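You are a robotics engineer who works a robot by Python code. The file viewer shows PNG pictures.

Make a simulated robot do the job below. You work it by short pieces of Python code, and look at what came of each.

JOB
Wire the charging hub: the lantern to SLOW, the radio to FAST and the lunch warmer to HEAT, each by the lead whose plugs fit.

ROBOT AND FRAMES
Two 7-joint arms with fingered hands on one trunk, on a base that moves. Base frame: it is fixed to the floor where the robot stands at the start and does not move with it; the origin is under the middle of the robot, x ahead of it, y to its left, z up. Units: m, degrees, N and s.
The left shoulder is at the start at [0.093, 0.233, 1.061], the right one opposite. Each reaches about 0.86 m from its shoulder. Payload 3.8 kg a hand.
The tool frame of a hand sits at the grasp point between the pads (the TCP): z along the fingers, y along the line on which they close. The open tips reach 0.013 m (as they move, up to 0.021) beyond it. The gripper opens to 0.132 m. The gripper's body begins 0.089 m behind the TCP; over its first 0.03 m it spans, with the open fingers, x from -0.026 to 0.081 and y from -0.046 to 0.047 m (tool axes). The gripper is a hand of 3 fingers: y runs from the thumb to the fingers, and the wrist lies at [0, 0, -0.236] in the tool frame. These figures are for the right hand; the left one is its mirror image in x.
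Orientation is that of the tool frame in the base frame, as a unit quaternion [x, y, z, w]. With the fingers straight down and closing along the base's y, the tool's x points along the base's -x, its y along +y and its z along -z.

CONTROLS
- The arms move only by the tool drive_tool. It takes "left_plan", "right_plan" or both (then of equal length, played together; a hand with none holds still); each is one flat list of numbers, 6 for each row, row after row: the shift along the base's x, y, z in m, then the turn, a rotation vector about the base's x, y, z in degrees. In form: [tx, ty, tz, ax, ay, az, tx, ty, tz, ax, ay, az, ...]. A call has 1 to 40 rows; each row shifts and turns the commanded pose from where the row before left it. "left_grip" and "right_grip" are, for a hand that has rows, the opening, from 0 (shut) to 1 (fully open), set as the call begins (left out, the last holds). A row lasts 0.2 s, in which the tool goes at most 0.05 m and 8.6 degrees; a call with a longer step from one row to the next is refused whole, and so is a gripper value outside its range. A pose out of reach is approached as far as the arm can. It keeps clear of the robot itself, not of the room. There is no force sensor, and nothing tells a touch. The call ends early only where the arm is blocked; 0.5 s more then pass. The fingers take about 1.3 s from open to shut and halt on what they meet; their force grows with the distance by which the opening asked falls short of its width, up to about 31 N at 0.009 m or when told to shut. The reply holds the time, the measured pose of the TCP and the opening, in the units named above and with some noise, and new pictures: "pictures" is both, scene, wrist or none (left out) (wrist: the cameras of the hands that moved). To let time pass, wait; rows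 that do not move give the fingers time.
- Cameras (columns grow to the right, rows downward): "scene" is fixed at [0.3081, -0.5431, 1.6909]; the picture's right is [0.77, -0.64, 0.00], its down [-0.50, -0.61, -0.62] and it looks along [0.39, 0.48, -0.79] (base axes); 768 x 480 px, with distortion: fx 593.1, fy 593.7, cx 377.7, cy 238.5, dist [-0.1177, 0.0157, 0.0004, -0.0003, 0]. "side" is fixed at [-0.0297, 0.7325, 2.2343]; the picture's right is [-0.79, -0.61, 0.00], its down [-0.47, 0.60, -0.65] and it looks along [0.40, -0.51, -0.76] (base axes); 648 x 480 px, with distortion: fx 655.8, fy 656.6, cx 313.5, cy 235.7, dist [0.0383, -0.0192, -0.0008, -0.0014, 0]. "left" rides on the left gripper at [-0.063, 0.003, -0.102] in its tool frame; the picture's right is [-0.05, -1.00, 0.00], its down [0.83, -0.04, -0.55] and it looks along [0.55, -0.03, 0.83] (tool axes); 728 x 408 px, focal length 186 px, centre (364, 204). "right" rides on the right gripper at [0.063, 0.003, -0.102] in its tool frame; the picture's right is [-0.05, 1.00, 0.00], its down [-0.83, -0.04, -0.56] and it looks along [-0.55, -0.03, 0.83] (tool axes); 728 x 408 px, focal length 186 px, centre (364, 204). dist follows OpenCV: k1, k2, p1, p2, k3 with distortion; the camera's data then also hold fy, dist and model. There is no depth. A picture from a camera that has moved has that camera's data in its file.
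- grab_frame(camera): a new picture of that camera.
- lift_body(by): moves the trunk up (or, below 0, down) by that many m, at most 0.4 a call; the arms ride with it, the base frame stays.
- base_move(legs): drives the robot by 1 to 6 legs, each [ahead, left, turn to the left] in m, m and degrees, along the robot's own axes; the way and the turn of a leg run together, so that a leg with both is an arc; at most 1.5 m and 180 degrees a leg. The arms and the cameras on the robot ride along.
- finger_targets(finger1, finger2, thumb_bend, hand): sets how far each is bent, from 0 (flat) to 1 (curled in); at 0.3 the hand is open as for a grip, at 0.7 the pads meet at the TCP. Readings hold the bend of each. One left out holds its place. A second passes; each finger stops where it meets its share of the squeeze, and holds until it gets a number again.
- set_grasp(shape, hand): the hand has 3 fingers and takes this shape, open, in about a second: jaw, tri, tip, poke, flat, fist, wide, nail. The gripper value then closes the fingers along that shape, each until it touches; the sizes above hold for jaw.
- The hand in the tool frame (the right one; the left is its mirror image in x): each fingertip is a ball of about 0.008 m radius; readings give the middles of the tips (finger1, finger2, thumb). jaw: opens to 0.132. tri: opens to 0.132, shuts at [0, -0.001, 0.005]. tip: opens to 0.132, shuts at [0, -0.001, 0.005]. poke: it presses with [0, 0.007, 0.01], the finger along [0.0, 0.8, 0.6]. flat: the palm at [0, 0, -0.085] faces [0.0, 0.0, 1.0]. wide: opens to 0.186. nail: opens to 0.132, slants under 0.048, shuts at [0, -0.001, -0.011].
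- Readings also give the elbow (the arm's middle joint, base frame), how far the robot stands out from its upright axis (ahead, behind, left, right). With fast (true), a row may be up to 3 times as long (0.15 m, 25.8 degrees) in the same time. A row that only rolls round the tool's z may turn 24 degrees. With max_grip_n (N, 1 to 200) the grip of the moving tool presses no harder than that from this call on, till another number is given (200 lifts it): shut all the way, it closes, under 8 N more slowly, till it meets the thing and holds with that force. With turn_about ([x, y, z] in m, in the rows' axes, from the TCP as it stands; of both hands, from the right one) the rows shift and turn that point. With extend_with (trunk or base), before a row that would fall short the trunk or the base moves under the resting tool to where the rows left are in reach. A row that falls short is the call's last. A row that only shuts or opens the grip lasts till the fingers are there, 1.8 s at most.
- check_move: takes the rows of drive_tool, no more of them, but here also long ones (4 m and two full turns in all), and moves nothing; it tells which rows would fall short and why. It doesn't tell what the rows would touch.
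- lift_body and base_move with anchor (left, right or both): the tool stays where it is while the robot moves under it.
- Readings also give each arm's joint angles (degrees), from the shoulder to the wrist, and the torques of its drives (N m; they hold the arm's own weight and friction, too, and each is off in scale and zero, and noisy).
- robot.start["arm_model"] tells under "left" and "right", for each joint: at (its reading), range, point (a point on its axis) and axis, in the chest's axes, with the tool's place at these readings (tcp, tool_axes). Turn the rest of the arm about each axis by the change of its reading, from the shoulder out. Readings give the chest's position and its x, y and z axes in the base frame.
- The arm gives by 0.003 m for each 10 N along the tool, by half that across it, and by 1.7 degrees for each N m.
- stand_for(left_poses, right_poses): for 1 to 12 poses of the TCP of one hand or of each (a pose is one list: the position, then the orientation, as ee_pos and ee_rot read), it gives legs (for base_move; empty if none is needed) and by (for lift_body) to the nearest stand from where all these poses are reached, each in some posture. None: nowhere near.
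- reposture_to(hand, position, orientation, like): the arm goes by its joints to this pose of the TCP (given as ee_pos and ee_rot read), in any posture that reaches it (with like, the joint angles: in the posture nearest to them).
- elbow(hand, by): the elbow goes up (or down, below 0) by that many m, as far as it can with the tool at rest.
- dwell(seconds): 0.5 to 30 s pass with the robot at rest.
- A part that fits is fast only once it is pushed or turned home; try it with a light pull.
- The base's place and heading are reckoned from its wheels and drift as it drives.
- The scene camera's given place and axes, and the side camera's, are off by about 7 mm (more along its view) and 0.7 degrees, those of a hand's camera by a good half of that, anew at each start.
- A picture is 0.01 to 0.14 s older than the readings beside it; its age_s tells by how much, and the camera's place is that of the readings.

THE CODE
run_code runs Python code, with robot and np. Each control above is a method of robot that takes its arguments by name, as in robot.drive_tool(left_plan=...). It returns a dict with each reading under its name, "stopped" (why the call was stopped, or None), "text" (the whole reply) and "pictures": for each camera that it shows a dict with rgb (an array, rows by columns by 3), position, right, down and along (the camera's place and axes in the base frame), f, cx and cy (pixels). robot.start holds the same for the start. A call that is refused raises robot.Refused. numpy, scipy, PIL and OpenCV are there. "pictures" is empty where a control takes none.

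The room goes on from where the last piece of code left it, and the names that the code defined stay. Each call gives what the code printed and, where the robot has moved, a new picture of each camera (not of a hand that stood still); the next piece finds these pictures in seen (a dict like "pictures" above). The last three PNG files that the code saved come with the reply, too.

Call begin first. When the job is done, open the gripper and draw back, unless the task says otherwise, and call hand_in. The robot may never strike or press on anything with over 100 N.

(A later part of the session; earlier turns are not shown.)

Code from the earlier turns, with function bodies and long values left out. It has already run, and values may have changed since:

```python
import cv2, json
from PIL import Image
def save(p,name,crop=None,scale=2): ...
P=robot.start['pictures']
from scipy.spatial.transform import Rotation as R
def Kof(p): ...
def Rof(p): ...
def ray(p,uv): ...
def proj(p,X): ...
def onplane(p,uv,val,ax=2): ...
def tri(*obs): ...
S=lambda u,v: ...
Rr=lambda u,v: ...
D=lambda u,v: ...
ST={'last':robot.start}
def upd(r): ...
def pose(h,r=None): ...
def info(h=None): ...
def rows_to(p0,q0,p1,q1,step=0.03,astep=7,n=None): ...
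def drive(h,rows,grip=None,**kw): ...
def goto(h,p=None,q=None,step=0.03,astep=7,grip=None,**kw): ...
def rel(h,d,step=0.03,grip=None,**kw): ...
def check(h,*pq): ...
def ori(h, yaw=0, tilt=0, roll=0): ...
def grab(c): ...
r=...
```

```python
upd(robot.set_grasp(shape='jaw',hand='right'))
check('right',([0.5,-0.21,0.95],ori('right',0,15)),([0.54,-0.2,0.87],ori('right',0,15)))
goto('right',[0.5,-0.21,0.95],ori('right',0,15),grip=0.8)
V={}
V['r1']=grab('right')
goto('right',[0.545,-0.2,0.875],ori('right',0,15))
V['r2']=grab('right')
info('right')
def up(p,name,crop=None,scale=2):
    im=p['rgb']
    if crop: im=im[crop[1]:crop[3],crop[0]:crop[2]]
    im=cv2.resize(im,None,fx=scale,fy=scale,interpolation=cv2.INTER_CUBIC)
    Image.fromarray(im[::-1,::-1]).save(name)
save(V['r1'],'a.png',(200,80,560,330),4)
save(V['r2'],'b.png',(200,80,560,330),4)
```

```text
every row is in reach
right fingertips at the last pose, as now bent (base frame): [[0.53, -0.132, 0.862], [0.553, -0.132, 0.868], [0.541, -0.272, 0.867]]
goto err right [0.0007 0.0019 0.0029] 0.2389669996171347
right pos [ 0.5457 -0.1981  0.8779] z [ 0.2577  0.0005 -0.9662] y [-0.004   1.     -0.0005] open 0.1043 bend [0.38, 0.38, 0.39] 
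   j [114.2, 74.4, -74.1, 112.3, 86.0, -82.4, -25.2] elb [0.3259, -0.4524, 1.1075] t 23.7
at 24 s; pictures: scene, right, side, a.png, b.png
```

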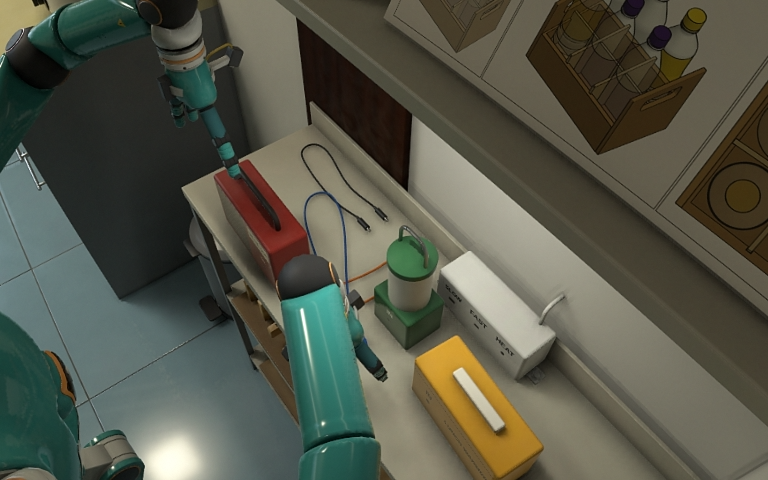

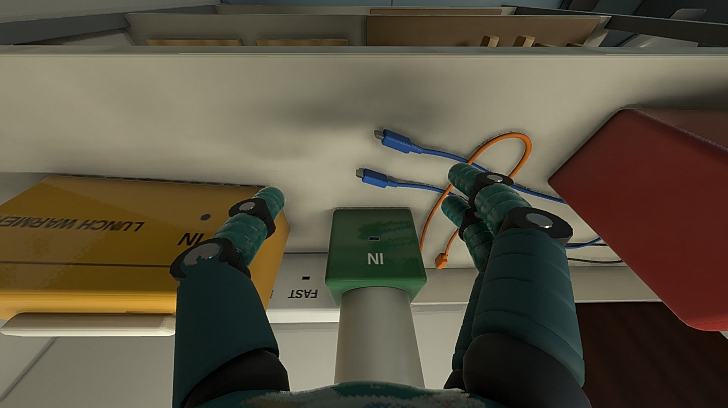

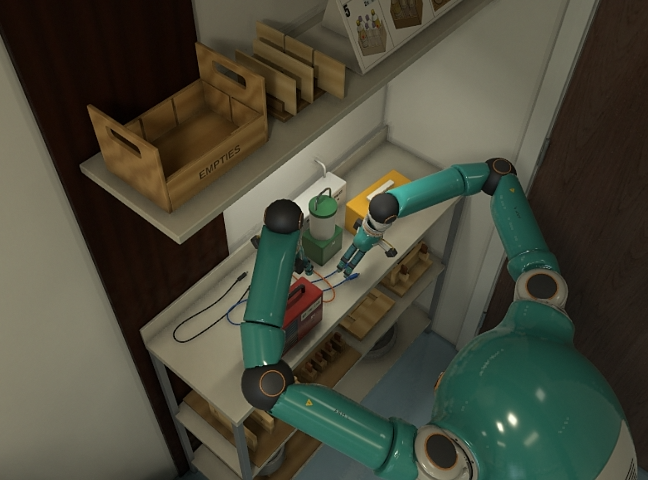

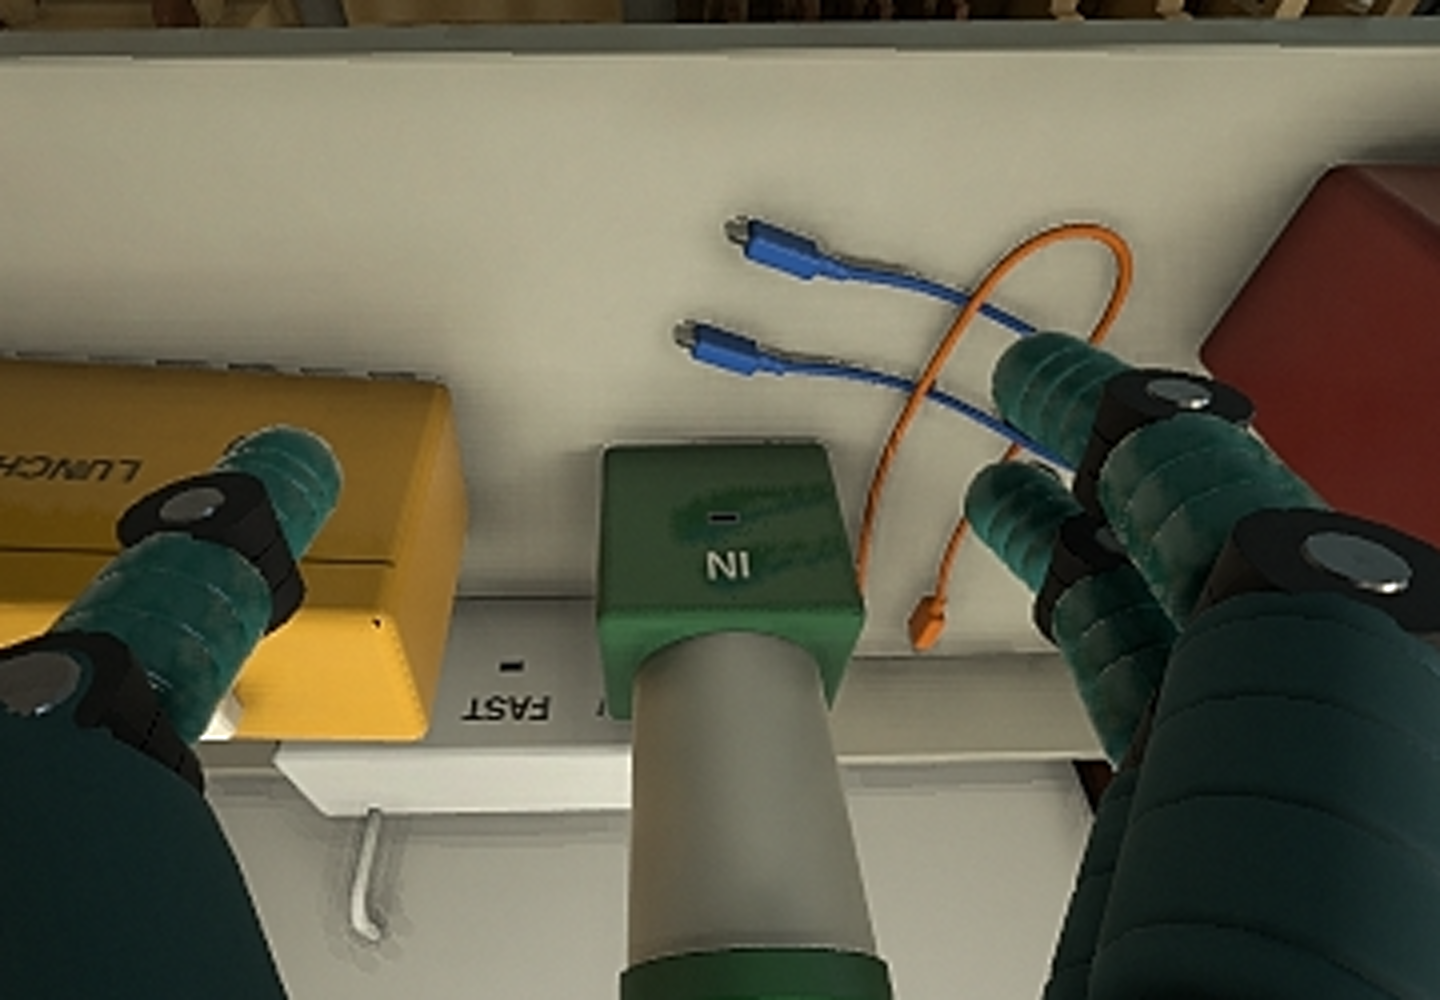

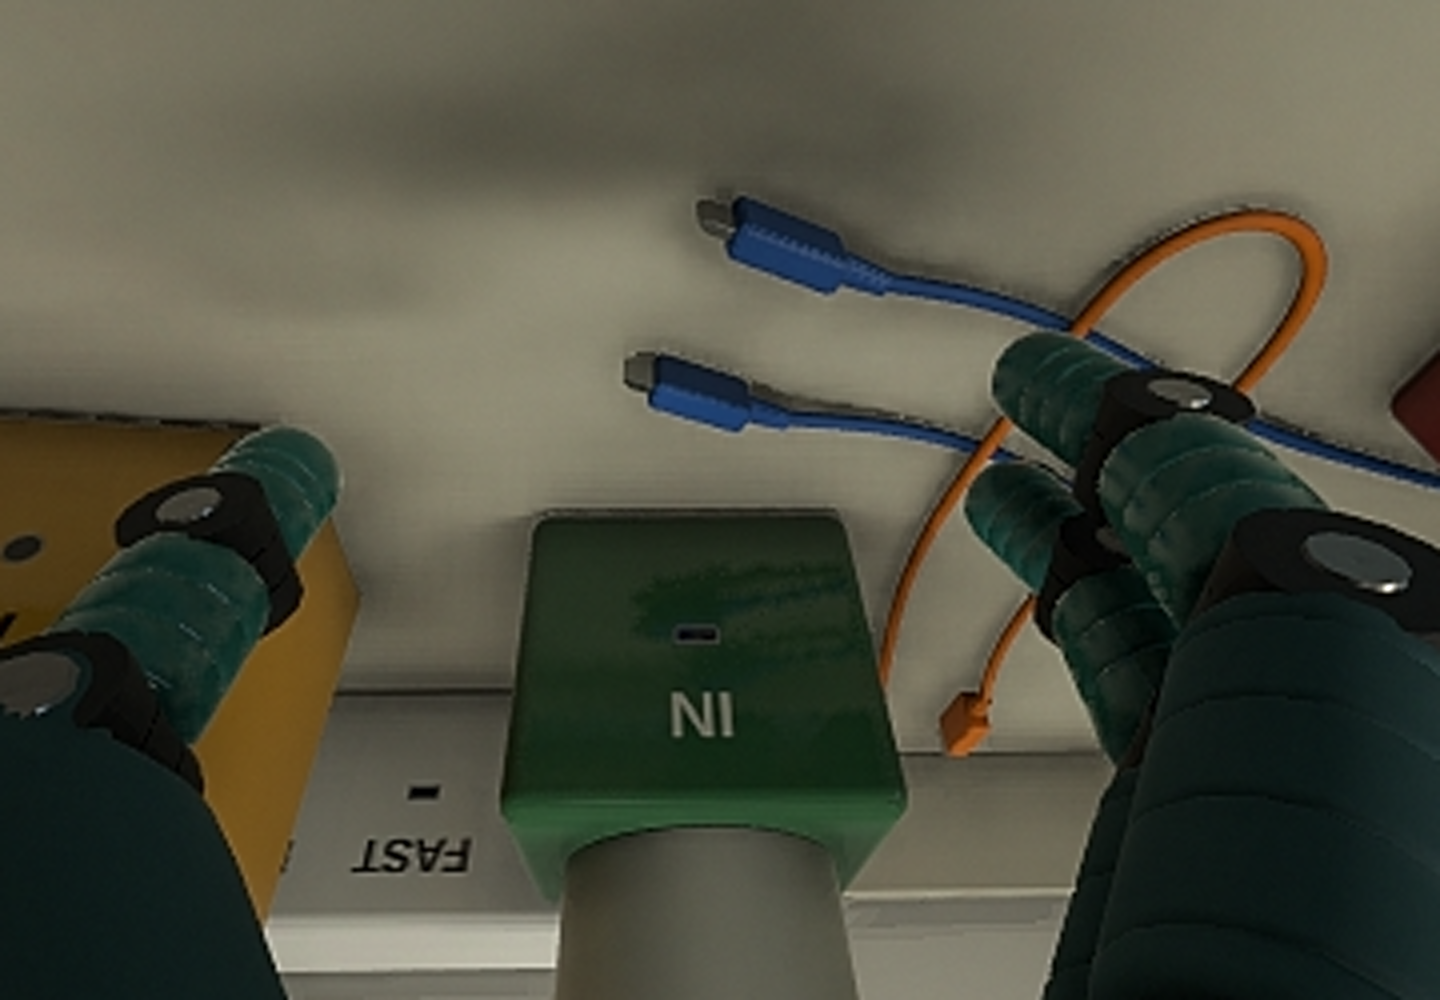

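```python
goto('right',[0.52,-0.24,1.0],ori('right',0,15))
goto('right',[0.62,-0.32,1.0],ori('right',0,10),grip=0.6)
V['r3']=grab('right')
goto('right',[0.68,-0.33,0.975],ori('right',0,0))
V['r4']=grab('right')
V['s1']=grab('scene');V['d1']=grab('side')
info('right')
save(V['r3'],'a.png',(184,80,544,330),4)
save(V['r4'],'b.png',(184,80,544,330),4)
```

```text
goto err right [-0.0013 -0.003  -0.0026] 0.17413814066512578
goto err right [0.0028 0.0016 0.0009] 0.3328801318741721
right pos [ 0.6794 -0.3296  0.9737] z [ 0.     0.004 -1.   ] y [0.002 1.    0.004] open 0.0784 bend [0.46, 0.46, 0.47] 
   j [126.4, 52.5, -75.3, 31.4, 92.6, -104.4, -82.2] elb [0.388, -0.3345, 1.1348] t 27.9
at 28 s; pictures: scene, right, side, a.png, b.png
```

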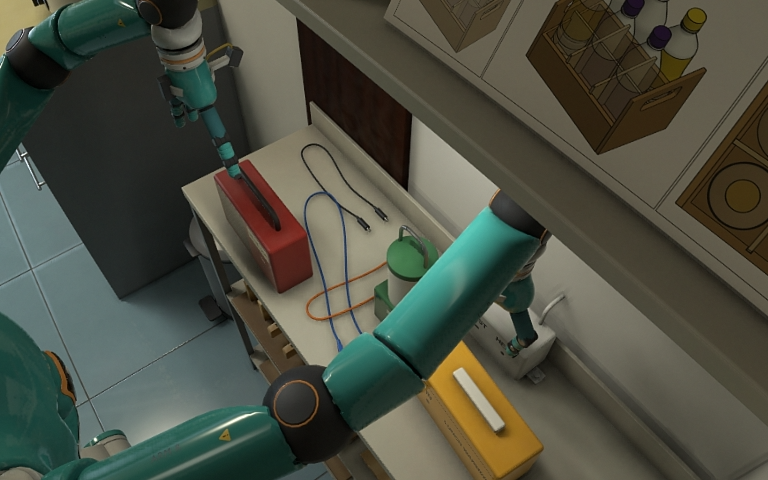

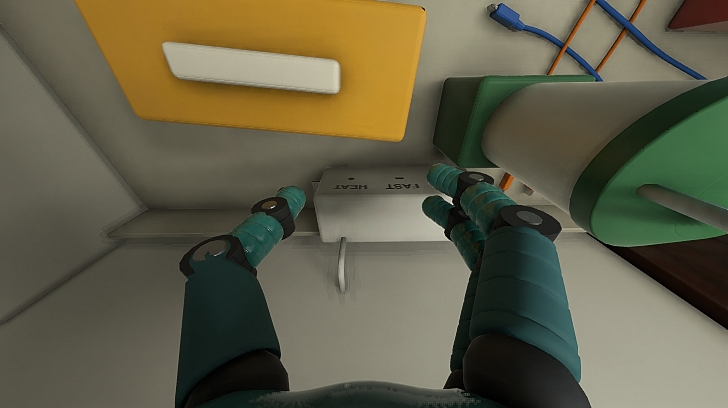

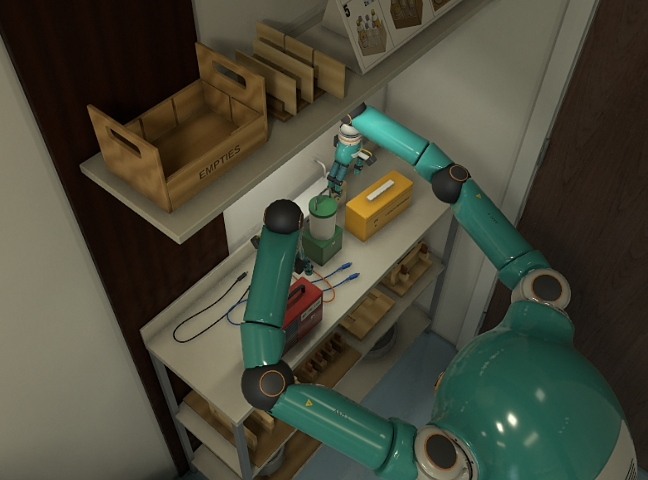

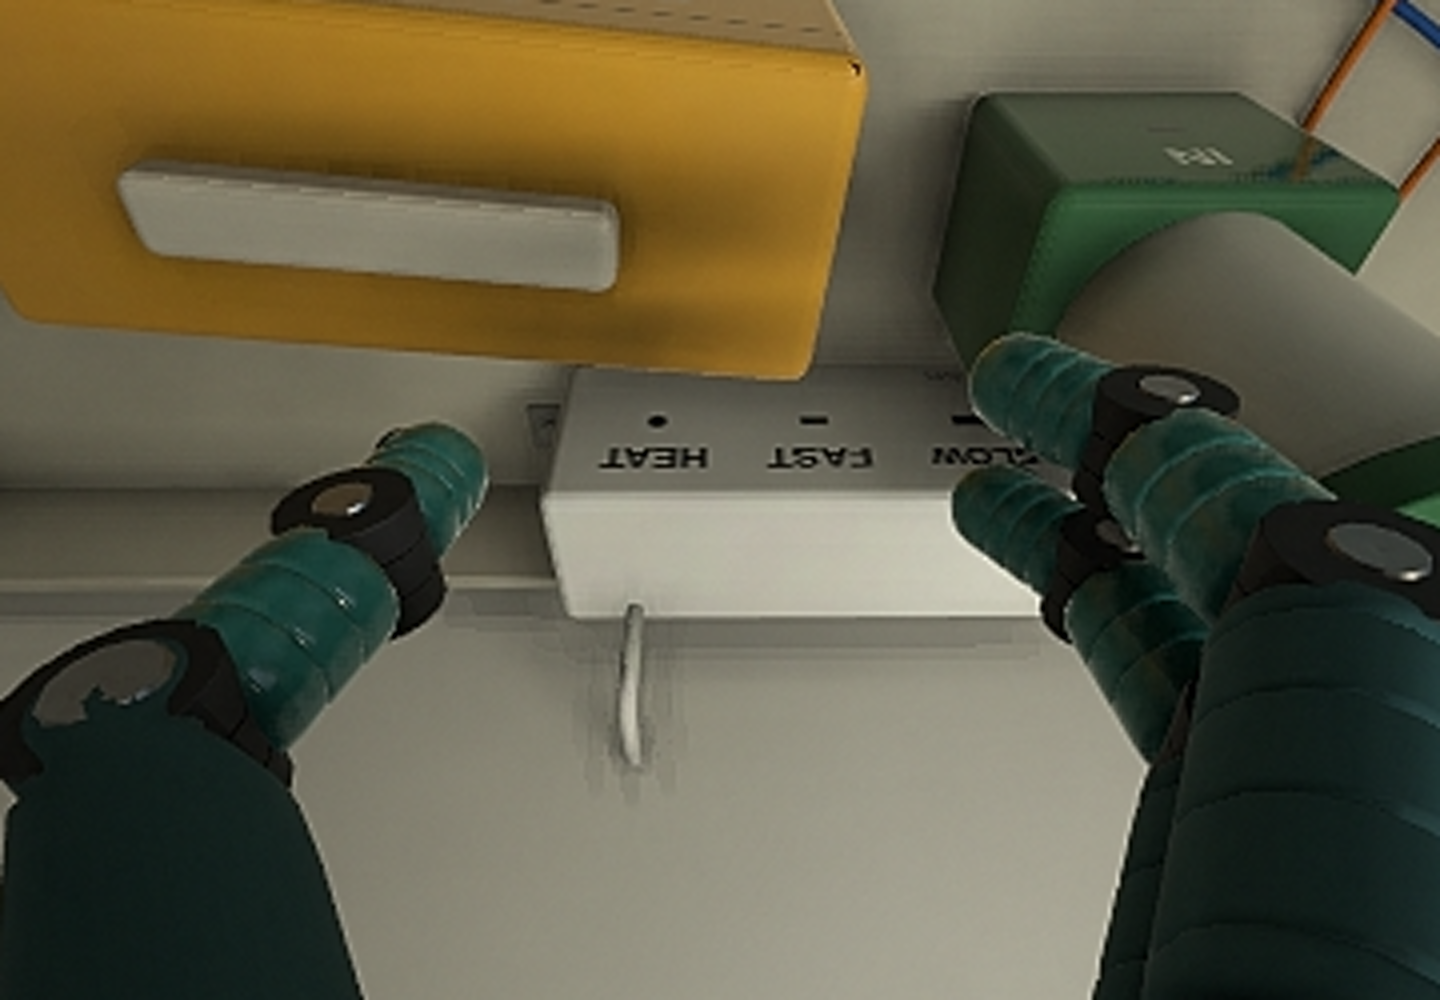

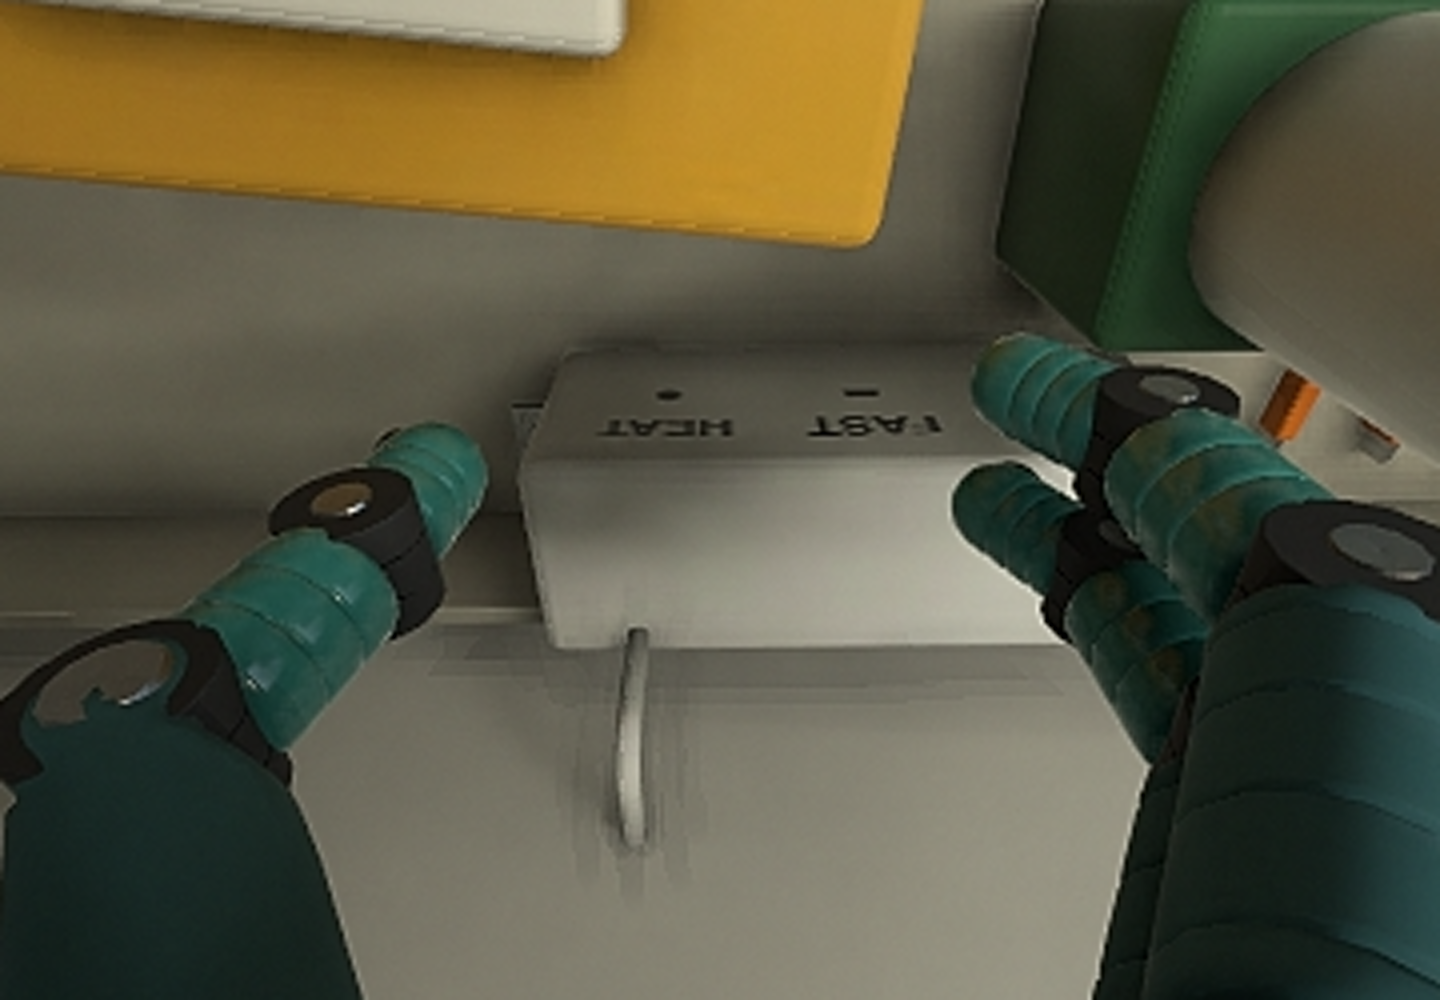

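```python
def C(name,x0,y0,s): return lambda u,v:(V[name],(x0+(u+.5)/s-.5,y0+(v+.5)/s-.5))
r1=C('r1',200,80,4);r2=C('r2',200,80,4);r3=C('r3',184,80,4);r4=C('r4',184,80,4)
print('FAST',tri(r1(511,666),r2(424,793),r3(813,421),r4(860,393)))
print('HEAT',tri(r3(657,421),r4(668,395),S(996,729)))
print('lantern IN',tri(r1(723,517),r2(697,634),r3(1168,129)))
print('lantern base FR bot',tri(r1(603,446),r2(535,513),r3(980,93)))
print('lantern base FL bot',tri(r1(824,444),r2(840,511),r3(1240,93)))
print('lantern base BR bot',tri(r3(933,292),r4(997,257)))
print('lantern base BR top',tri(r1(612,718),r4(1097,348)))
print('lantern base FR top',tri(r1(597,612),r2(502,805),r3(1060,187)))
print('warmer BL top',tri(r1(427,738),r3(805,379),r4(876,247)))
print('warmer FL bot',tri(r1(447,381),Rr(445,184)))
print('warmer BL bot',tri(r1(467,525),r2(360,597)))
print('hub FR top',tri(r1(274,755),r3(541,492),r4(519,460)))
print('hub BR top',tri(r1(325,815),r3(569,617),r4(550,648)))
print('blue A tip',tri(r1(727,226),r2(697,211)),'front',tri(r1(750,236),r2(733,226)),'back',tri(r1(817,262),r2(843,268)))
print('blue B tip',tri(r1(674,333),r2(624,370)),'front',tri(r1(695,342),r2(654,384)),'back',tri(r1(756,360),r2(748,410)))
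print('orange A',tri(r1(927,625),r2(966,725)))
print('SLOW',onplane(*r3(968,420),0.722,0))
for u,v in [(215,173),(248,160),(307,232),(277,257)]: print('radio top',onplane(V['s1'],(u,v),0.946))
for u,v in [(278,293),(313,273)]: print('radio bot',onplane(V['s1'],(u,v),0.833))
```

```text
FAST (array([ 0.7199, -0.2889,  0.8647]), [[0.4, -0.1], [-0.5, 0.0], [0.2, 0.2], [-0.3, -0.1]])
HEAT (array([ 0.7129, -0.3458,  0.8766]), [[1.2, 3.2], [1.0, 0.9], [-1.2, 4.0]])
lantern IN (array([ 0.6193, -0.1923,  0.8646]), [[0.4, -0.1], [-0.3, 0.3], [-0.4, -0.1]])
lantern base FR bot (array([ 0.6183, -0.236 ,  0.8255]), [[0.7, -0.5], [-0.3, 1.0], [-0.6, -0.2]])
lantern base FL bot (array([ 0.6236, -0.1497,  0.8242]), [[0.0, -0.8], [-0.2, 0.9], [0.1, 0.3]])
lantern base BR bot (array([ 0.6942, -0.2366,  0.8173]), [[0.6, 0.2], [-0.8, -0.2]])
lantern base BR top (array([ 0.6915, -0.2391,  0.9054]), [[-0.1, -0.1], [0.1, 0.1]])
lantern base FR top (array([ 0.6179, -0.2357,  0.9041]), [[0.7, 0.5], [-0.9, -0.6], [-0.2, -0.2]])
warmer BL top (array([ 0.6578, -0.2989,  0.9259]), [[0.4, -0.0], [0.2, 0.7], [-1.0, -1.1]])
warmer FL bot (array([ 0.5862, -0.2907,  0.822 ]), [[0.3, 0.3], [-0.2, -0.2]])
warmer BL bot (array([ 0.6804, -0.31  ,  0.8097]), [[-0.6, -0.7], [0.8, 0.9]])
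hub FR top (array([ 0.7142, -0.3854,  0.9052]), [[-0.0, -0.2], [0.4, 0.5], [-0.4, -0.4]])
hub BR top (array([ 0.78  , -0.3884,  0.9082]), [[0.0, -0.1], [0.1, 0.3], [-0.1, -0.3]])
blue A tip (array([ 0.5331, -0.1894,  0.8188]), [[-0.1, 0.2], [0.1, -0.3]]) front (array([ 0.5348, -0.1825,  0.8224]), [[-0.0, 0.1], [0.1, -0.2]]) back (array([ 0.5261, -0.1676,  0.853 ]), [[-0.0, 0.0], [0.0, -0.0]])
blue B tip (array([ 0.5709, -0.2072,  0.8209]), [[0.1, 0.1], [-0.2, -0.2]]) front (array([ 0.5711, -0.2001,  0.8262]), [[0.1, 0.1], [-0.2, -0.2]]) back (array([ 0.5786, -0.1787,  0.8282]), [[0.4, 0.0], [-0.6, -0.1]])
orange A (array([ 0.7583, -0.0805,  0.8291]), [[0.4, -0.1], [-0.5, 0.2]])
SLOW [ 0.722  -0.2301  0.8648]
radio top [0.5505 0.2039 0.946 ]
radio top [0.6129 0.194  0.946 ]
radio top [ 0.5995 -0.0095  0.946 ]
radio top [ 0.5342 -0.0205  0.946 ]
radio bot [ 0.5272 -0.0067  0.833 ]
radio bot [ 0.5984 -0.011   0.833 ]
at 28 s; pictures: none, as the robot has not moved
```

```python
import time
t=time.time()
for i in range(5):
    r=robot.grab_frame(camera='right'); p=r['pictures']['right']
    print(r.keys() if i==0 else '',p['position'],p['along'],p['right'],p['age_s'])
print(time.time()-t)
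print(r['text'])
for i in range(4):
    r=upd(robot.dwell(seconds=0.5)); print(r['right_ee_pos'],r['right_ee_rot'],r['right_joint torques'],r['right_fingertips'])
print(time.time()-t)
```

```text
dict_keys(['stopped', 'text', 'taken', 'pictures']) [ 0.6171 -0.3269  1.0749] [ 0.5525 -0.0266 -0.8331] [0.0544 0.9986 0.0043] 0.021
 [ 0.6171 -0.3269  1.0749] [ 0.5525 -0.0266 -0.8331] [0.0544 0.9986 0.0043] 0.021
 [ 0.6171 -0.3269  1.0749] [ 0.5525 -0.0266 -0.8331] [0.0544 0.9986 0.0043] 0.021
 [ 0.6171 -0.3269  1.0749] [ 0.5525 -0.0266 -0.8331] [0.0544 0.9986 0.0043] 0.021
 [ 0.6171 -0.3269  1.0749] [ 0.5525 -0.0266 -0.8331] [0.0544 0.9986 0.0043] 0.021
4.282286167144775
taken
[0.6797, -0.3299, 0.9739] [0.001, 1.0, 0.001, 0.001] [14.8, 5.11, 2.7, 0.96, -0.1, -0.12, 0.19] [[0.0119, 0.0477, 0.0063], [-0.0119, 0.0469, 0.0062], [0.0, -0.0475, 0.0041]]
[0.6797, -0.3299, 0.9738] [0.002, 1.0, 0.001, 0.001] [14.74, 5.02, 2.43, 0.55, -0.12, -0.15, 0.12] [[0.0119, 0.0477, 0.0063], [-0.0119, 0.0469, 0.0062], [0.0, -0.0475, 0.0041]]
[0.6797, -0.3299, 0.9738] [0.002, 1.0, 0.001, 0.001] [15.21, 4.48, 2.71, 0.58, -0.12, -0.09, 0.15] [[0.0119, 0.0477, 0.0063], [-0.0119, 0.0469, 0.0062], [0.0, -0.0475, 0.0041]]
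[0.6797, -0.3299, 0.9738] [0.002, 1.0, 0.001, 0.001] [15.11, 4.04, 2.33, 0.4, -0.09, -0.1, 0.09] [[0.0119, 0.0477, 0.0063], [-0.0119, 0.0469, 0.0062], [0.0, -0.0475, 0.0041]]
6.314976930618286
at 30 s; pictures: scene, side
```

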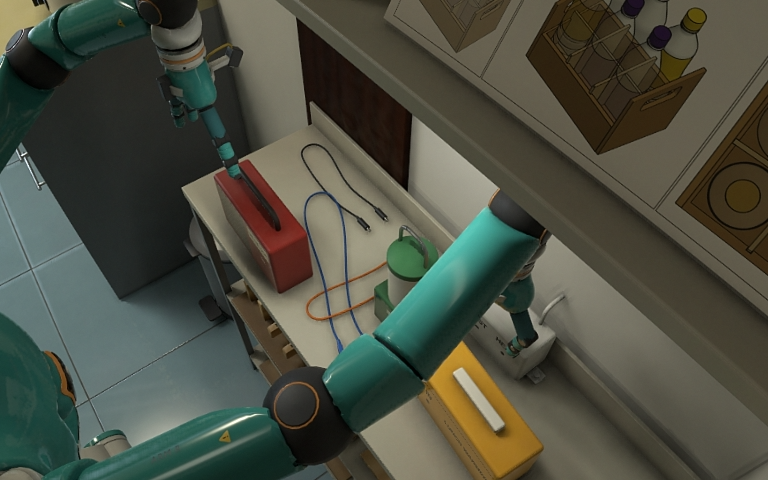

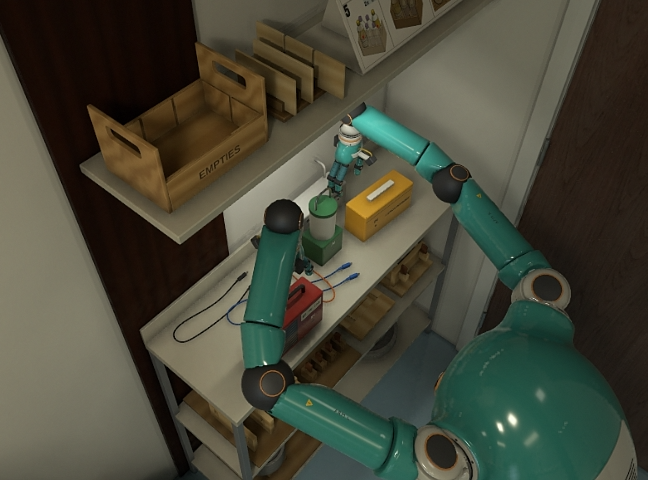

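```python
camT={'position':np.array([0.063,0.003,-0.102]),'right':[-0.052,0.9986,0],'down':[-0.8307,-0.0435,-0.555],'along':[-0.554,-0.029,0.832],'f':186.,'cx':364.,'cy':204.}
for nm,uv,x in [('nail f1 dip',(442,183),0.021),('nail f1 pip',(511,214),0.022),('nail th dip',(294,207),0.009),('nail th pip',(222,243),0.011),
                ('tip f1 dip',(421,176),0.021),('tip f1 pip',(467,207),0.022),('tip th dip',(306,203),0.009),('tip th pip',(245,236),0.011),
                ('open f1 dip',(508,178),0.021),('open f1 pip',(532,219),0.022),('open th dip',(232,208),0.009),('open th pip',(212,247),0.011)]:
    print(nm,onplane(camT,uv,x,0))
W={}
def box(c,h,yaw=0): return (np.array(c,float),np.array(h,float),yaw)
W['table']=box([0.63,-0.15,0.778],[0.18,0.52,0.05])
W['wall']=box([0.9,0,1],[0.105,2,2]); W['rwall']=box([0.5,-0.78,1],[2,0.1,2]); W['shelf']=box([0.75,-0.2,1.6],[0.16,0.52,0.27])
W['hub']=box([0.749,-0.289,0.868],[0.033,0.098,0.041])
def set_lantern(x,y,yaw):
    W['lbase']=box([x,y,0.866],[0.039,0.044,0.041],yaw); W['ltop']=box([x,y,0.95],[0.04,0.04,0.065],yaw); W['lhandle']=box([x,y,1.03],[0.008,0.036,0.04],yaw)
set_lantern(0.657,-0.194,-3)
def set_warmer(x,y,yaw):
    W['warmer']=box([x,y,0.877],[0.037,0.1,0.051],yaw); W['whandle']=box([x,y,0.93],[0.01,0.05,0.012],yaw)
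set_warmer(0.61,-0.39,-7)
def set_radio(x,y,yaw):
    W['radio']=box([x,y,0.887],[0.036,0.107,0.06],yaw); W['rhandle']=box([x,y,0.96],[0.008,0.07,0.025],yaw)
set_radio(0.572,0.092,-5)
def sdf(b,X):
    c,h,yaw=b; q=np.abs(R.from_euler('z',-yaw,degrees=True).apply(X-c))-h
    return np.linalg.norm(np.maximum(q,0),axis=1)+np.minimum(q.max(1),0)
def seg(a,b,ra,rb,n=5): return [list(np.array(a)+(np.array(b)-np.array(a))*t)+[ra+(rb-ra)*t] for t in np.linspace(0,1,n)]
def handpts(h,op,shape='jaw'):
    s=[]; w=op/2
    for x,sg in [(0.012,1),(-0.012,1),(0,-1)]:
        if shape=='nail' and op<0.05: tip=(x,sg*(w+0.007),-0.011); dip=(x,sg*(w+0.030),-0.016); pip=(x,sg*(w*0.8+0.052),-0.04)
        else: tip=(x,sg*(w+0.008),0.005); dip=(x,sg*(w*0.9+0.022),-0.014); pip=(x,sg*(w*0.55+0.038),-0.044)
        s+=seg(tip,dip,0.008,0.010)+seg(dip,pip,0.010,0.012)+seg(pip,(x,sg*0.035,-0.1),0.012,0.013)
    for y in [-0.02,0.02]: s+=seg((0,y,-0.115),(0,y,-0.17),0.03,0.033)
    s+=seg((0,0,-0.17),(0,0,-0.236),0.042,0.052)
    s+=seg((0.066,-0.008,-0.11),(0.066,0.012,-0.11),0.02,0.02,2)+seg((0.03,0,-0.14),(0.065,0,-0.12),0.015,0.015)
    s=np.array(s)
    if h=='left': s[:,0]*=-1
    return s
def clear(h,p,q,op=0.132,shape='jaw',skip=(),top=3):
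    s=handpts(h,op,shape); X=q.apply(s[:,:3])+np.array(p)
    d={k:float((sdf(b,X)-s[:,3]).min()) for k,b in W.items() if k not in skip}
    return sorted([(round(v,4),k) for k,v in d.items()])[:top]
def pathclear(h,p1,q1,op,shape='jaw',skip=(),p0=None,q0=None):
    if p0 is None: p0,q0=pose(h)
    rv=(q1*q0.inv()).as_rotvec()
    return min(clear(h,p0+(np.array(p1)-p0)*t,R.from_rotvec(rv*t)*q0,op,shape,skip)[0] for t in np.linspace(0,1,15))
def sgo(h,p=None,q=None,m=0.008,skip=(),**kw):
    p0,q0=pose(h); p=p0 if p is None else p; q=q0 if q is None else q
    op=max(ST['last'][h+'_opening'],(kw.get('grip') or 0)*0.132)
    c=pathclear(h,p,q,op,ST['last'][h+'_shape'],skip)
    if c[0]<m: raise Exception('too close %s'%(c,))
    return goto(h,p,q,**kw)
print(clear('right',*pose('right'),0.078))
sgo('right',[0.52,-0.3,1.0],ori('right',0,15))
```

```text
nail f1 dip [ 0.021   0.0374 -0.0241]
nail f1 pip [ 0.022   0.0516 -0.0506]
nail th dip [ 0.009  -0.037  -0.0209]
nail th pip [ 0.011  -0.0575 -0.048 ]
tip f1 dip [ 0.021   0.0298 -0.0156]
tip f1 pip [ 0.022   0.039  -0.0454]
tip th dip [ 0.009  -0.0314 -0.0175]
tip th pip [ 0.011  -0.0499 -0.0443]
open f1 dip [ 0.021   0.0689 -0.0221]
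open f1 pip [ 0.022   0.0564 -0.0537]
open th dip [ 0.009  -0.0715 -0.0192]
open th pip [ 0.011  -0.0602 -0.05  ]
[(0.0228, 'ltop'), (0.0284, 'lhandle'), (0.0356, 'warmer')]
goto err right [-0.0022  0.0013 -0.0023] 0.2389669996171347
at 32 s; pictures: scene, right, side
```

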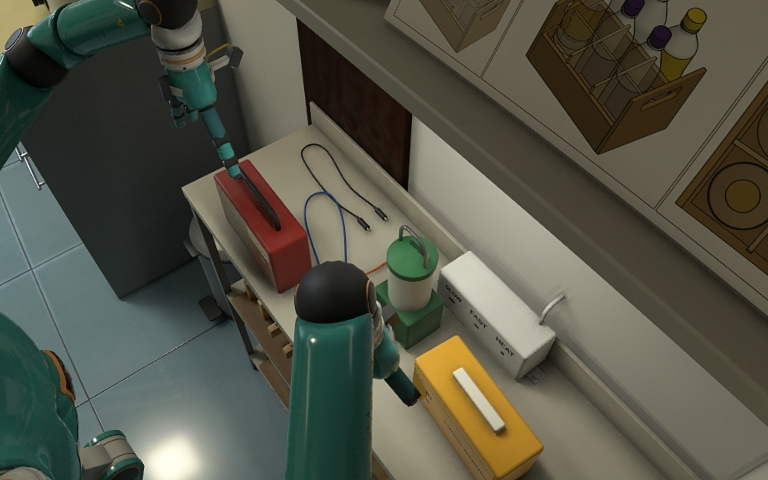

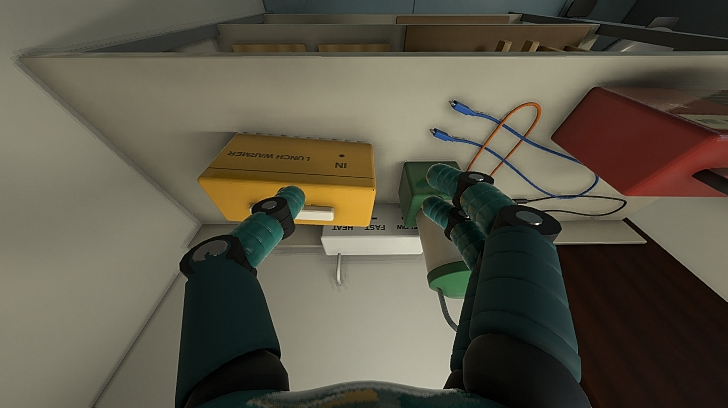

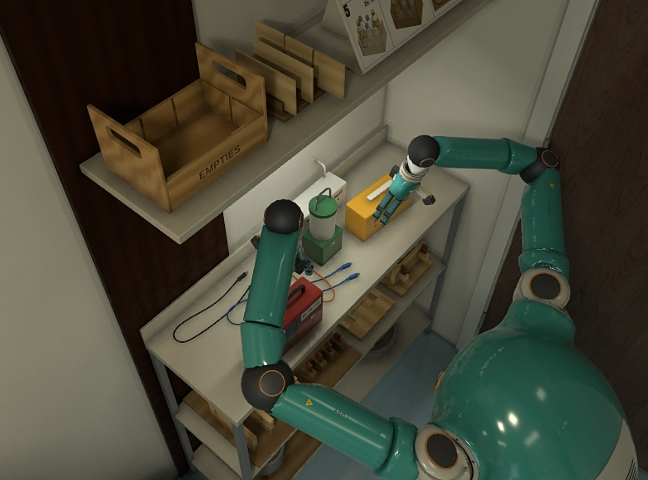

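```python
def shot(c,n=1,wait=True):
    if wait: upd(robot.dwell(seconds=0.5))
    ps=[grab(c) for i in range(n)]
    p=dict(ps[-1]); p['rgb']=np.mean([x['rgb'] for x in ps],0).round().astype(np.uint8)
    p['cam']=c
    if c in('left','right'): p['tcp']=pose(c); p['raw']=(np.array(p['position']),Rof(p))
    p['state']={k:v for k,v in ST['last'].items() if k not in('pictures','text')}
    return p
CAL=[]
poses=[([0.5,-0.26,0.93],(0,35,0)),([0.52,-0.26,0.88],(0,45,0)),([0.55,-0.2,0.87],(0,50,0)),([0.52,-0.22,0.89],(25,35,0)),([0.5,-0.26,0.89],(-20,30,0)),
       ([0.51,-0.26,0.91],(0,30,20)),([0.51,-0.26,0.91],(0,30,-20)),([0.53,-0.25,0.9],(0,0,0)),([0.52,-0.33,0.88],(0,25,0)),([0.52,-0.28,0.9],(30,10,0))]
for p,o in poses:
    q=ori('right',*o)
    c=pathclear('right',p,q,0.132)
    if c[0]<0.01: print('skip',p,o,c); continue
    goto('right',p,q,grip=1)
    CAL.append(shot('right')); print(o,ST['last']['right_joint angles'],ST['last']['right_elbow'])
def montage(ims,cols,name,scale=1):
    h,w=ims[0].shape[:2]; ims=list(ims)+[np.zeros_like(ims[0])]*((-len(ims))%cols)
    save(np.vstack([np.hstack(ims[i:i+cols]) for i in range(0,len(ims),cols)]),name,None,scale)
montage([c['rgb'][40:360,114:614] for c in CAL],3,'a.png')
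```

```text
(0, 35, 0) [109.6, 97.4, -67.4, 137.1, 73.0, -73.9, -18.3] [0.2189, -0.5248, 1.1302]
goto err right [0.0021 0.0005 0.0042] 0.2653695027268753
(0, 45, 0) [99.2, 95.2, -71.4, 141.1, 47.2, -68.3, -5.9] [0.2263, -0.5242, 1.104]
goto err right [-0.0011 -0.0011 -0.0026] 0.1505531467870809
(0, 50, 0) [99.9, 80.1, -74.8, 137.9, 35.2, -77.6, 2.3] [0.2966, -0.488, 1.0712]
(25, 35, 0) [105.9, 95.3, -73.2, 131.6, 74.3, -55.2, -44.3] [0.2289, -0.5244, 1.1188]
(-20, 30, 0) [113.0, 86.8, -74.6, 134.1, 70.5, -86.8, 5.3] [0.273, -0.4986, 1.1172]
(0, 30, 20) [105.4, 105.8, -71.9, 129.7, 89.5, -49.7, -29.6] [0.1754, -0.5392, 1.133]
(0, 30, -20) [117.1, 80.7, -77.0, 132.6, 67.4, -96.2, -17.8] [0.3016, -0.4736, 1.1267]
(0, 0, 0) [117.4, 77.2, -74.7, 100.1, 101.7, -92.6, -39.9] [0.3206, -0.4586, 1.1128]
(0, 25, 0) [106.6, 101.4, -73.2, 124.4, 82.2, -67.8, -36.3] [0.2015, -0.5314, 1.1224]
skip [0.52, -0.28, 0.9] (30, 10, 0) (0.0087, 'warmer')
at 48 s; pictures: scene, right, side, a.png
```

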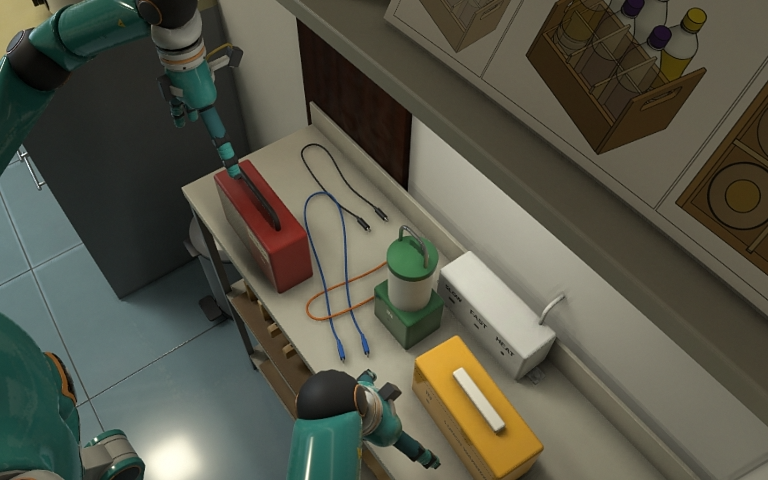

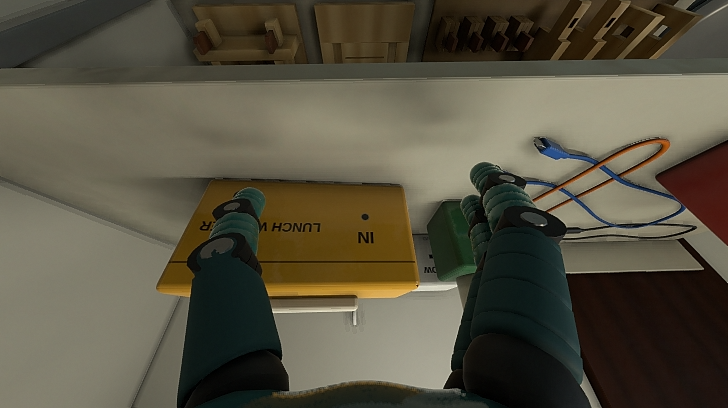

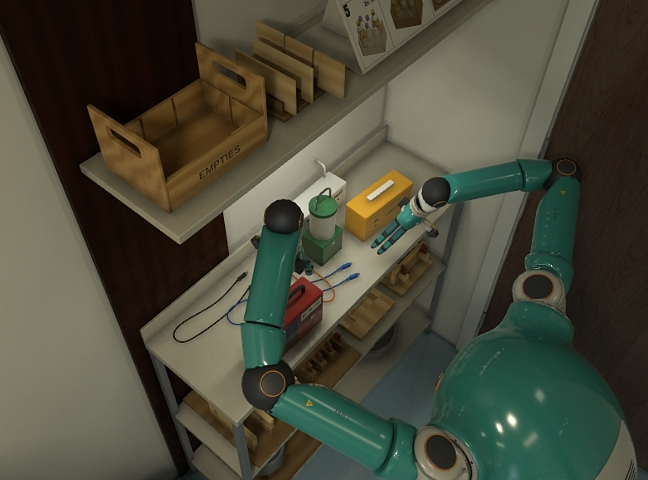

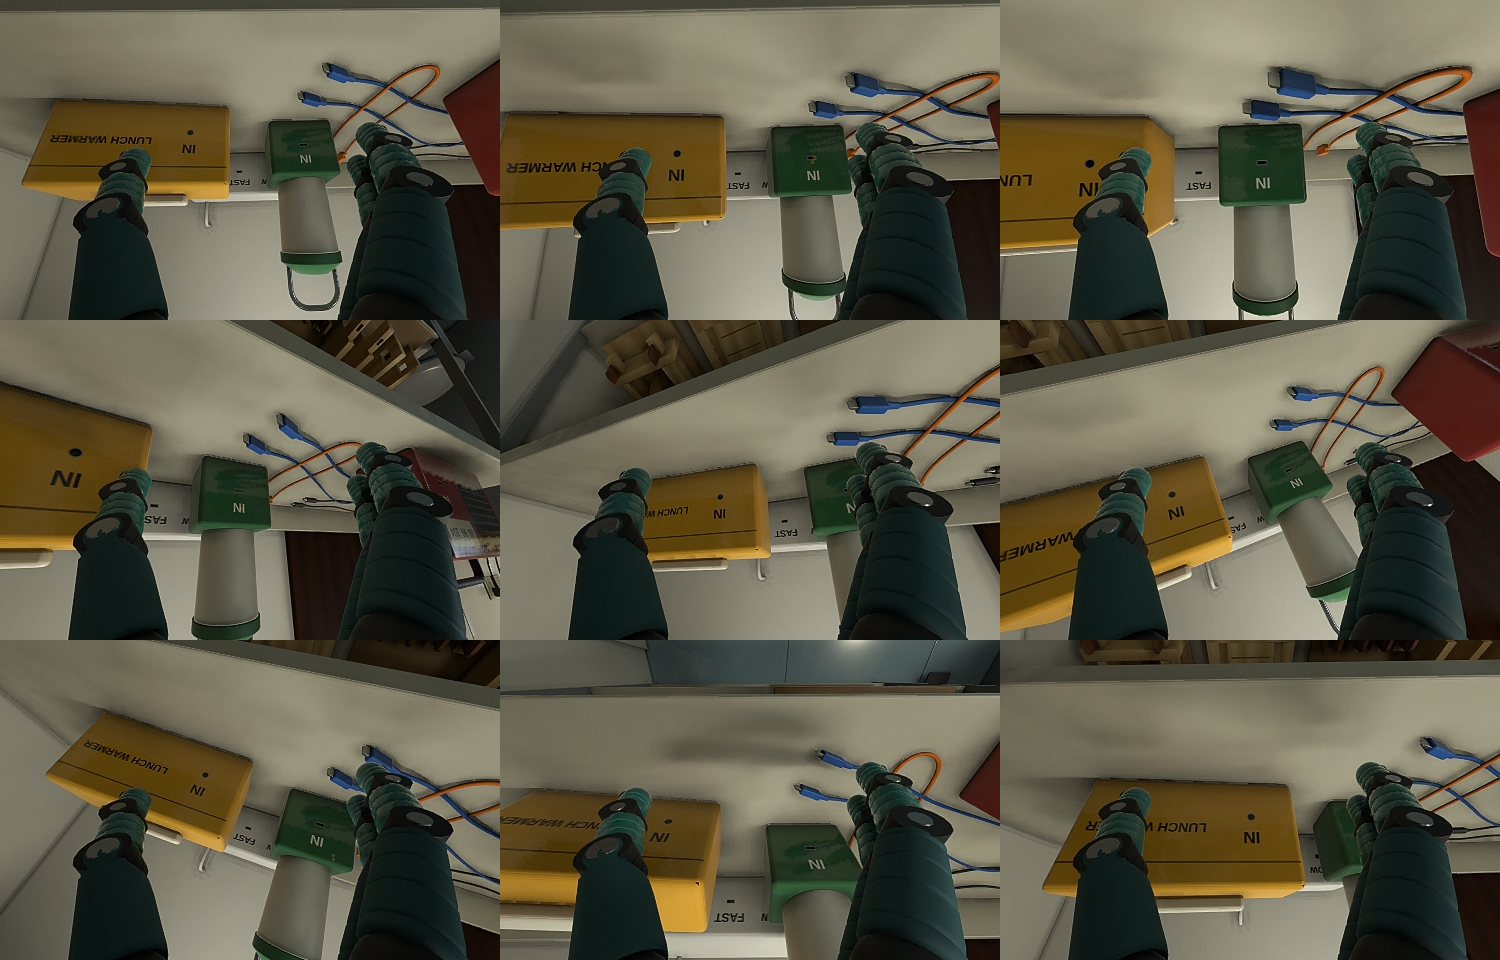

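```python
from scipy.optimize import least_squares
from scipy import ndimage as ndi
def blob(p,uv,rad=7,dark=True):
    g=p['rgb'].astype(float).sum(2)/3
    u,v=int(round(uv[0])),int(round(uv[1]))
    for it in range(2):
        w=g[v-rad:v+rad+1,u-rad:u+rad+1]
        if not dark: w=255-w
        bg=np.median(w); sm=ndi.gaussian_filter(w,0.8)
        yy,xx=np.mgrid[-rad:rad+1,-rad:rad+1]
        i=np.unravel_index(np.argmin(sm+0.15*(xx**2+yy**2)),w.shape); lo=sm[i]
        lab,n=ndi.label(w<(bg+lo)/2); m=ndi.binary_dilation(lab==lab[i]) if lab[i] else np.zeros_like(lab,bool)
        wt=np.clip((bg-w)/(bg-lo+1e-6)-0.15,0,0.85)*m
        if wt.sum()==0: return None
        c=np.array([u+(wt*xx).sum()/wt.sum(),v+(wt*yy).sum()/wt.sum()]); u,v=int(round(c[0])),int(round(c[1]))
    return c
init={'W':[(190,132),(677,153),(1090,163),(75,452),(720,497),(1172,494),(205,775),(668,821),(1252,817)],
      'L':[(303,144),(812,157),(1262,162),(238,490),None,(1288,470),(320,824),(810,848),None],
      'F':[(239,172),(738,174),(1198,172),(154,506),(785,521),(1231,517),(248,828),(731,901),None]}
obs=[]
for k,l in init.items():
    for i,uv in enumerate(l):
        if uv is None: continue
        c=blob(CAL[i],(uv[0]%500+114,uv[1]%320+40)); obs.append((CAL[i],k,c))
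for nm,k,uv in [('r1','F',r1(511,666)[1]),('r2','F',r2(424,793)[1]),('r3','F',r3(813,421)[1]),('r4','F',r4(860,393)[1]),('r3','H',r3(657,421)[1]),('r4','H',r4(668,395)[1]),('r1','L',r1(723,517)[1]),('r2','L',r2(697,634)[1]),('r2','W',r2(22,548)[1])]:
    V[nm]['raw']=(np.array(V[nm]['position']),Rof(V[nm])); obs.append((V[nm],k,blob(V[nm],uv,5)))
def corr(p,x):
    o,M=p['raw']; M2=M@R.from_rotvec(x[3:6]).as_matrix(); q=dict(p)
    q['position']=o+M@x[:3]; q['right'],q['down'],q['along']=M2.T
    if len(x)>6: q['f']=186*(1+x[6])
    return q
def bundle(obs,X0,usef=False):
    ks=list(X0); nc=7 if usef else 6
    def res(x):
        r=[proj(corr(p,x[:nc]),x[nc+3*ks.index(k):nc+3+3*ks.index(k)])[0]-uv for p,k,uv in obs]
        return np.r_[np.ravel(r),x[:3]/0.004*0.2,x[3:6]/0.007*0.2]
    s=least_squares(res,np.r_[np.zeros(nc),np.ravel([X0[k] for k in ks])],loss='soft_l1',f_scale=0.4,x_scale=0.001)
    cov=np.linalg.inv(s.jac.T@s.jac)*0.25**2
    print('cam',s.x[:3]*1000,np.degrees(s.x[3:6]),s.x[6:nc],'sd',np.sqrt(np.diag(cov))[:3]*1000,np.degrees(np.sqrt(np.diag(cov))[3:6]))
    for i,k in enumerate(ks): print(k,s.x[nc+3*i:nc+3+3*i],np.sqrt(np.diag(cov))[nc+3*i:nc+3+3*i]*1000)
    rr=s.fun[:-6].reshape(-1,2); print('rms',np.sqrt((rr**2).mean())); print([(o[1],np.round(r,2).tolist()) for o,r in zip(obs,rr)])
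    return s.x[:nc],{k:s.x[nc+3*i:nc+3+3*i] for i,k in enumerate(ks)}
X0={'W':[0.575,-0.33,0.865],'L':[0.62,-0.192,0.865],'F':[0.72,-0.289,0.865],'H':[0.72,-0.345,0.865]}
bundle(obs,X0,True)
xc,SK=bundle(obs,X0)
```

```text
cam [-0.4381 -2.2323  0.2275] [-0.0711  0.4047 -0.0878] [0.0091] sd [0.7295 0.7375 0.9391] [0.1559 0.1363 0.0887]
W [ 0.5759 -0.3309  0.861 ] [0.4168 0.559  0.4178]
L [ 0.6206 -0.1913  0.8606] [0.6265 0.5453 0.4694]
F [ 0.72   -0.287   0.8608] [0.4562 0.5904 0.5302]
H [ 0.7178 -0.3471  0.8603] [1.2582 0.614  2.0941]
rms 0.4354853776079371
[('W', [-0.54, -0.12]), ('W', [0.15, -0.57]), ('W', [0.96, 0.34]), ('W', [-0.2, 0.15]), ('W', [-0.41, 0.07]), ('W', [0.11, 0.21]), ('W', [0.52, 0.87]), ('W', [1.3, -0.03]), ('W', [-0.34, -0.23]), ('L', [-0.68, -0.14]), ('L', [0.87, -0.93]), ('L', [0.09, 0.04]), ('L', [-0.19, 0.09]), ('L', [0.12, 0.43]), ('L', [-0.04, 0.4]), ('L', [0.42, 0.61]), ('F', [-0.34, -0.23]), ('F', [-0.04, -0.36]), ('F', [0.07, 0.2]), ('F', [-0.26, 0.23]), ('F', [-0.21, 0.16]), ('F', [0.09, 0.42]), ('F', [0.47, 0.43]), ('F', [0.85, -0.03]), ('F', [0.07, -0.74]), ('F', [-0.3, -0.54]), ('F', [0.29, 0.1]), ('F', [-0.12, 0.1]), ('H', [0.1, 0.0]), ('H', [-0.08, -0.0]), ('L', [-0.13, -0.4]), ('L', [-0.35, -0.55]), ('W', [-0.41, -0.97])]
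cam [ 0.0056 -2.3296  2.0068] [-0.0679  0.3593 -0.1059] [] sd [0.6874 0.7507 0.3421] [0.1584 0.1367 0.0891]
W [ 0.576  -0.3305  0.8609] [0.3974 0.522  0.4343]
L [ 0.6205 -0.1911  0.8605] [0.6217 0.5231 0.4711]
F [ 0.7197 -0.2868  0.8609] [0.4538 0.5905 0.5276]
H [ 0.7178 -0.347   0.8601] [1.2617 0.6078 2.0947]
rms 0.44401652568869737
[('W', [-0.35, -0.08]), ('W', [0.21, -0.6]), ('W', [0.76, 0.27]), ('W', [-0.52, 0.13]), ('W', [-0.3, 0.02]), ('W', [0.19, 0.1]), ('W', [0.67, 1.01]), ('W', [1.38, 0.04]), ('W', [-0.27, -0.19]), ('L', [-0.72, -0.11]), ('L', [0.87, -0.91]), ('L', [0.1, 0.04]), ('L', [-0.14, 0.09]), ('L', [0.05, 0.38]), ('L', [-0.04, 0.47]), ('L', [0.41, 0.6]), ('F', [-0.33, -0.17]), ('F', [-0.06, -0.26]), ('F', [0.12, 0.31]), ('F', [-0.07, 0.28]), ('F', [-0.4, 0.16]), ('F', [0.11, 0.37]), ('F', [0.4, 0.45]), ('F', [0.74, -0.16]), ('F', [0.14, -0.86]), ('F', [-0.33, -0.61]), ('F', [0.19, 0.15]), ('F', [-0.23, 0.09]), ('H', [0.14, 0.01]), ('H', [-0.11, -0.01]), ('L', [-0.13, -0.42]), ('L', [-0.36, -0.56]), ('W', [-0.52, -0.94])]
at 48 s; pictures: none, as the robot has not moved
```

```python
XC={'right':xc,'left':np.zeros(6)}
def cal(p): return corr(p,XC[p.get('cam','right')]) if 'raw' in p else p
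def zoom(p,X,half=40,s=8):
    p=cal(p); uv=proj(p,X)[0] if len(X)==3 else np.array(X); x0,y0=int(uv[0])-half,int(uv[1])-half
    im=cv2.copyMakeBorder(p['rgb'],200,200,200,200,cv2.BORDER_CONSTANT)[y0+200:y0+200+2*half,x0+200:x0+200+2*half]
    return cv2.resize(im,None,fx=s,fy=s,interpolation=cv2.INTER_CUBIC),(lambda u,v:(p,(x0+(u%(2*half*s)+.5)/s-.5,y0+(v%(2*half*s)+.5)/s-.5)))
XA=[0.535,-0.178,0.825]
zs=[zoom(c,XA,32,8) for c in [CAL[2],CAL[3],CAL[4],CAL[7],V['r2'],CAL[8]]]
montage([z[0] for z in zs],3,'a.png')
```

```text
at 48 s; pictures: a.png
```

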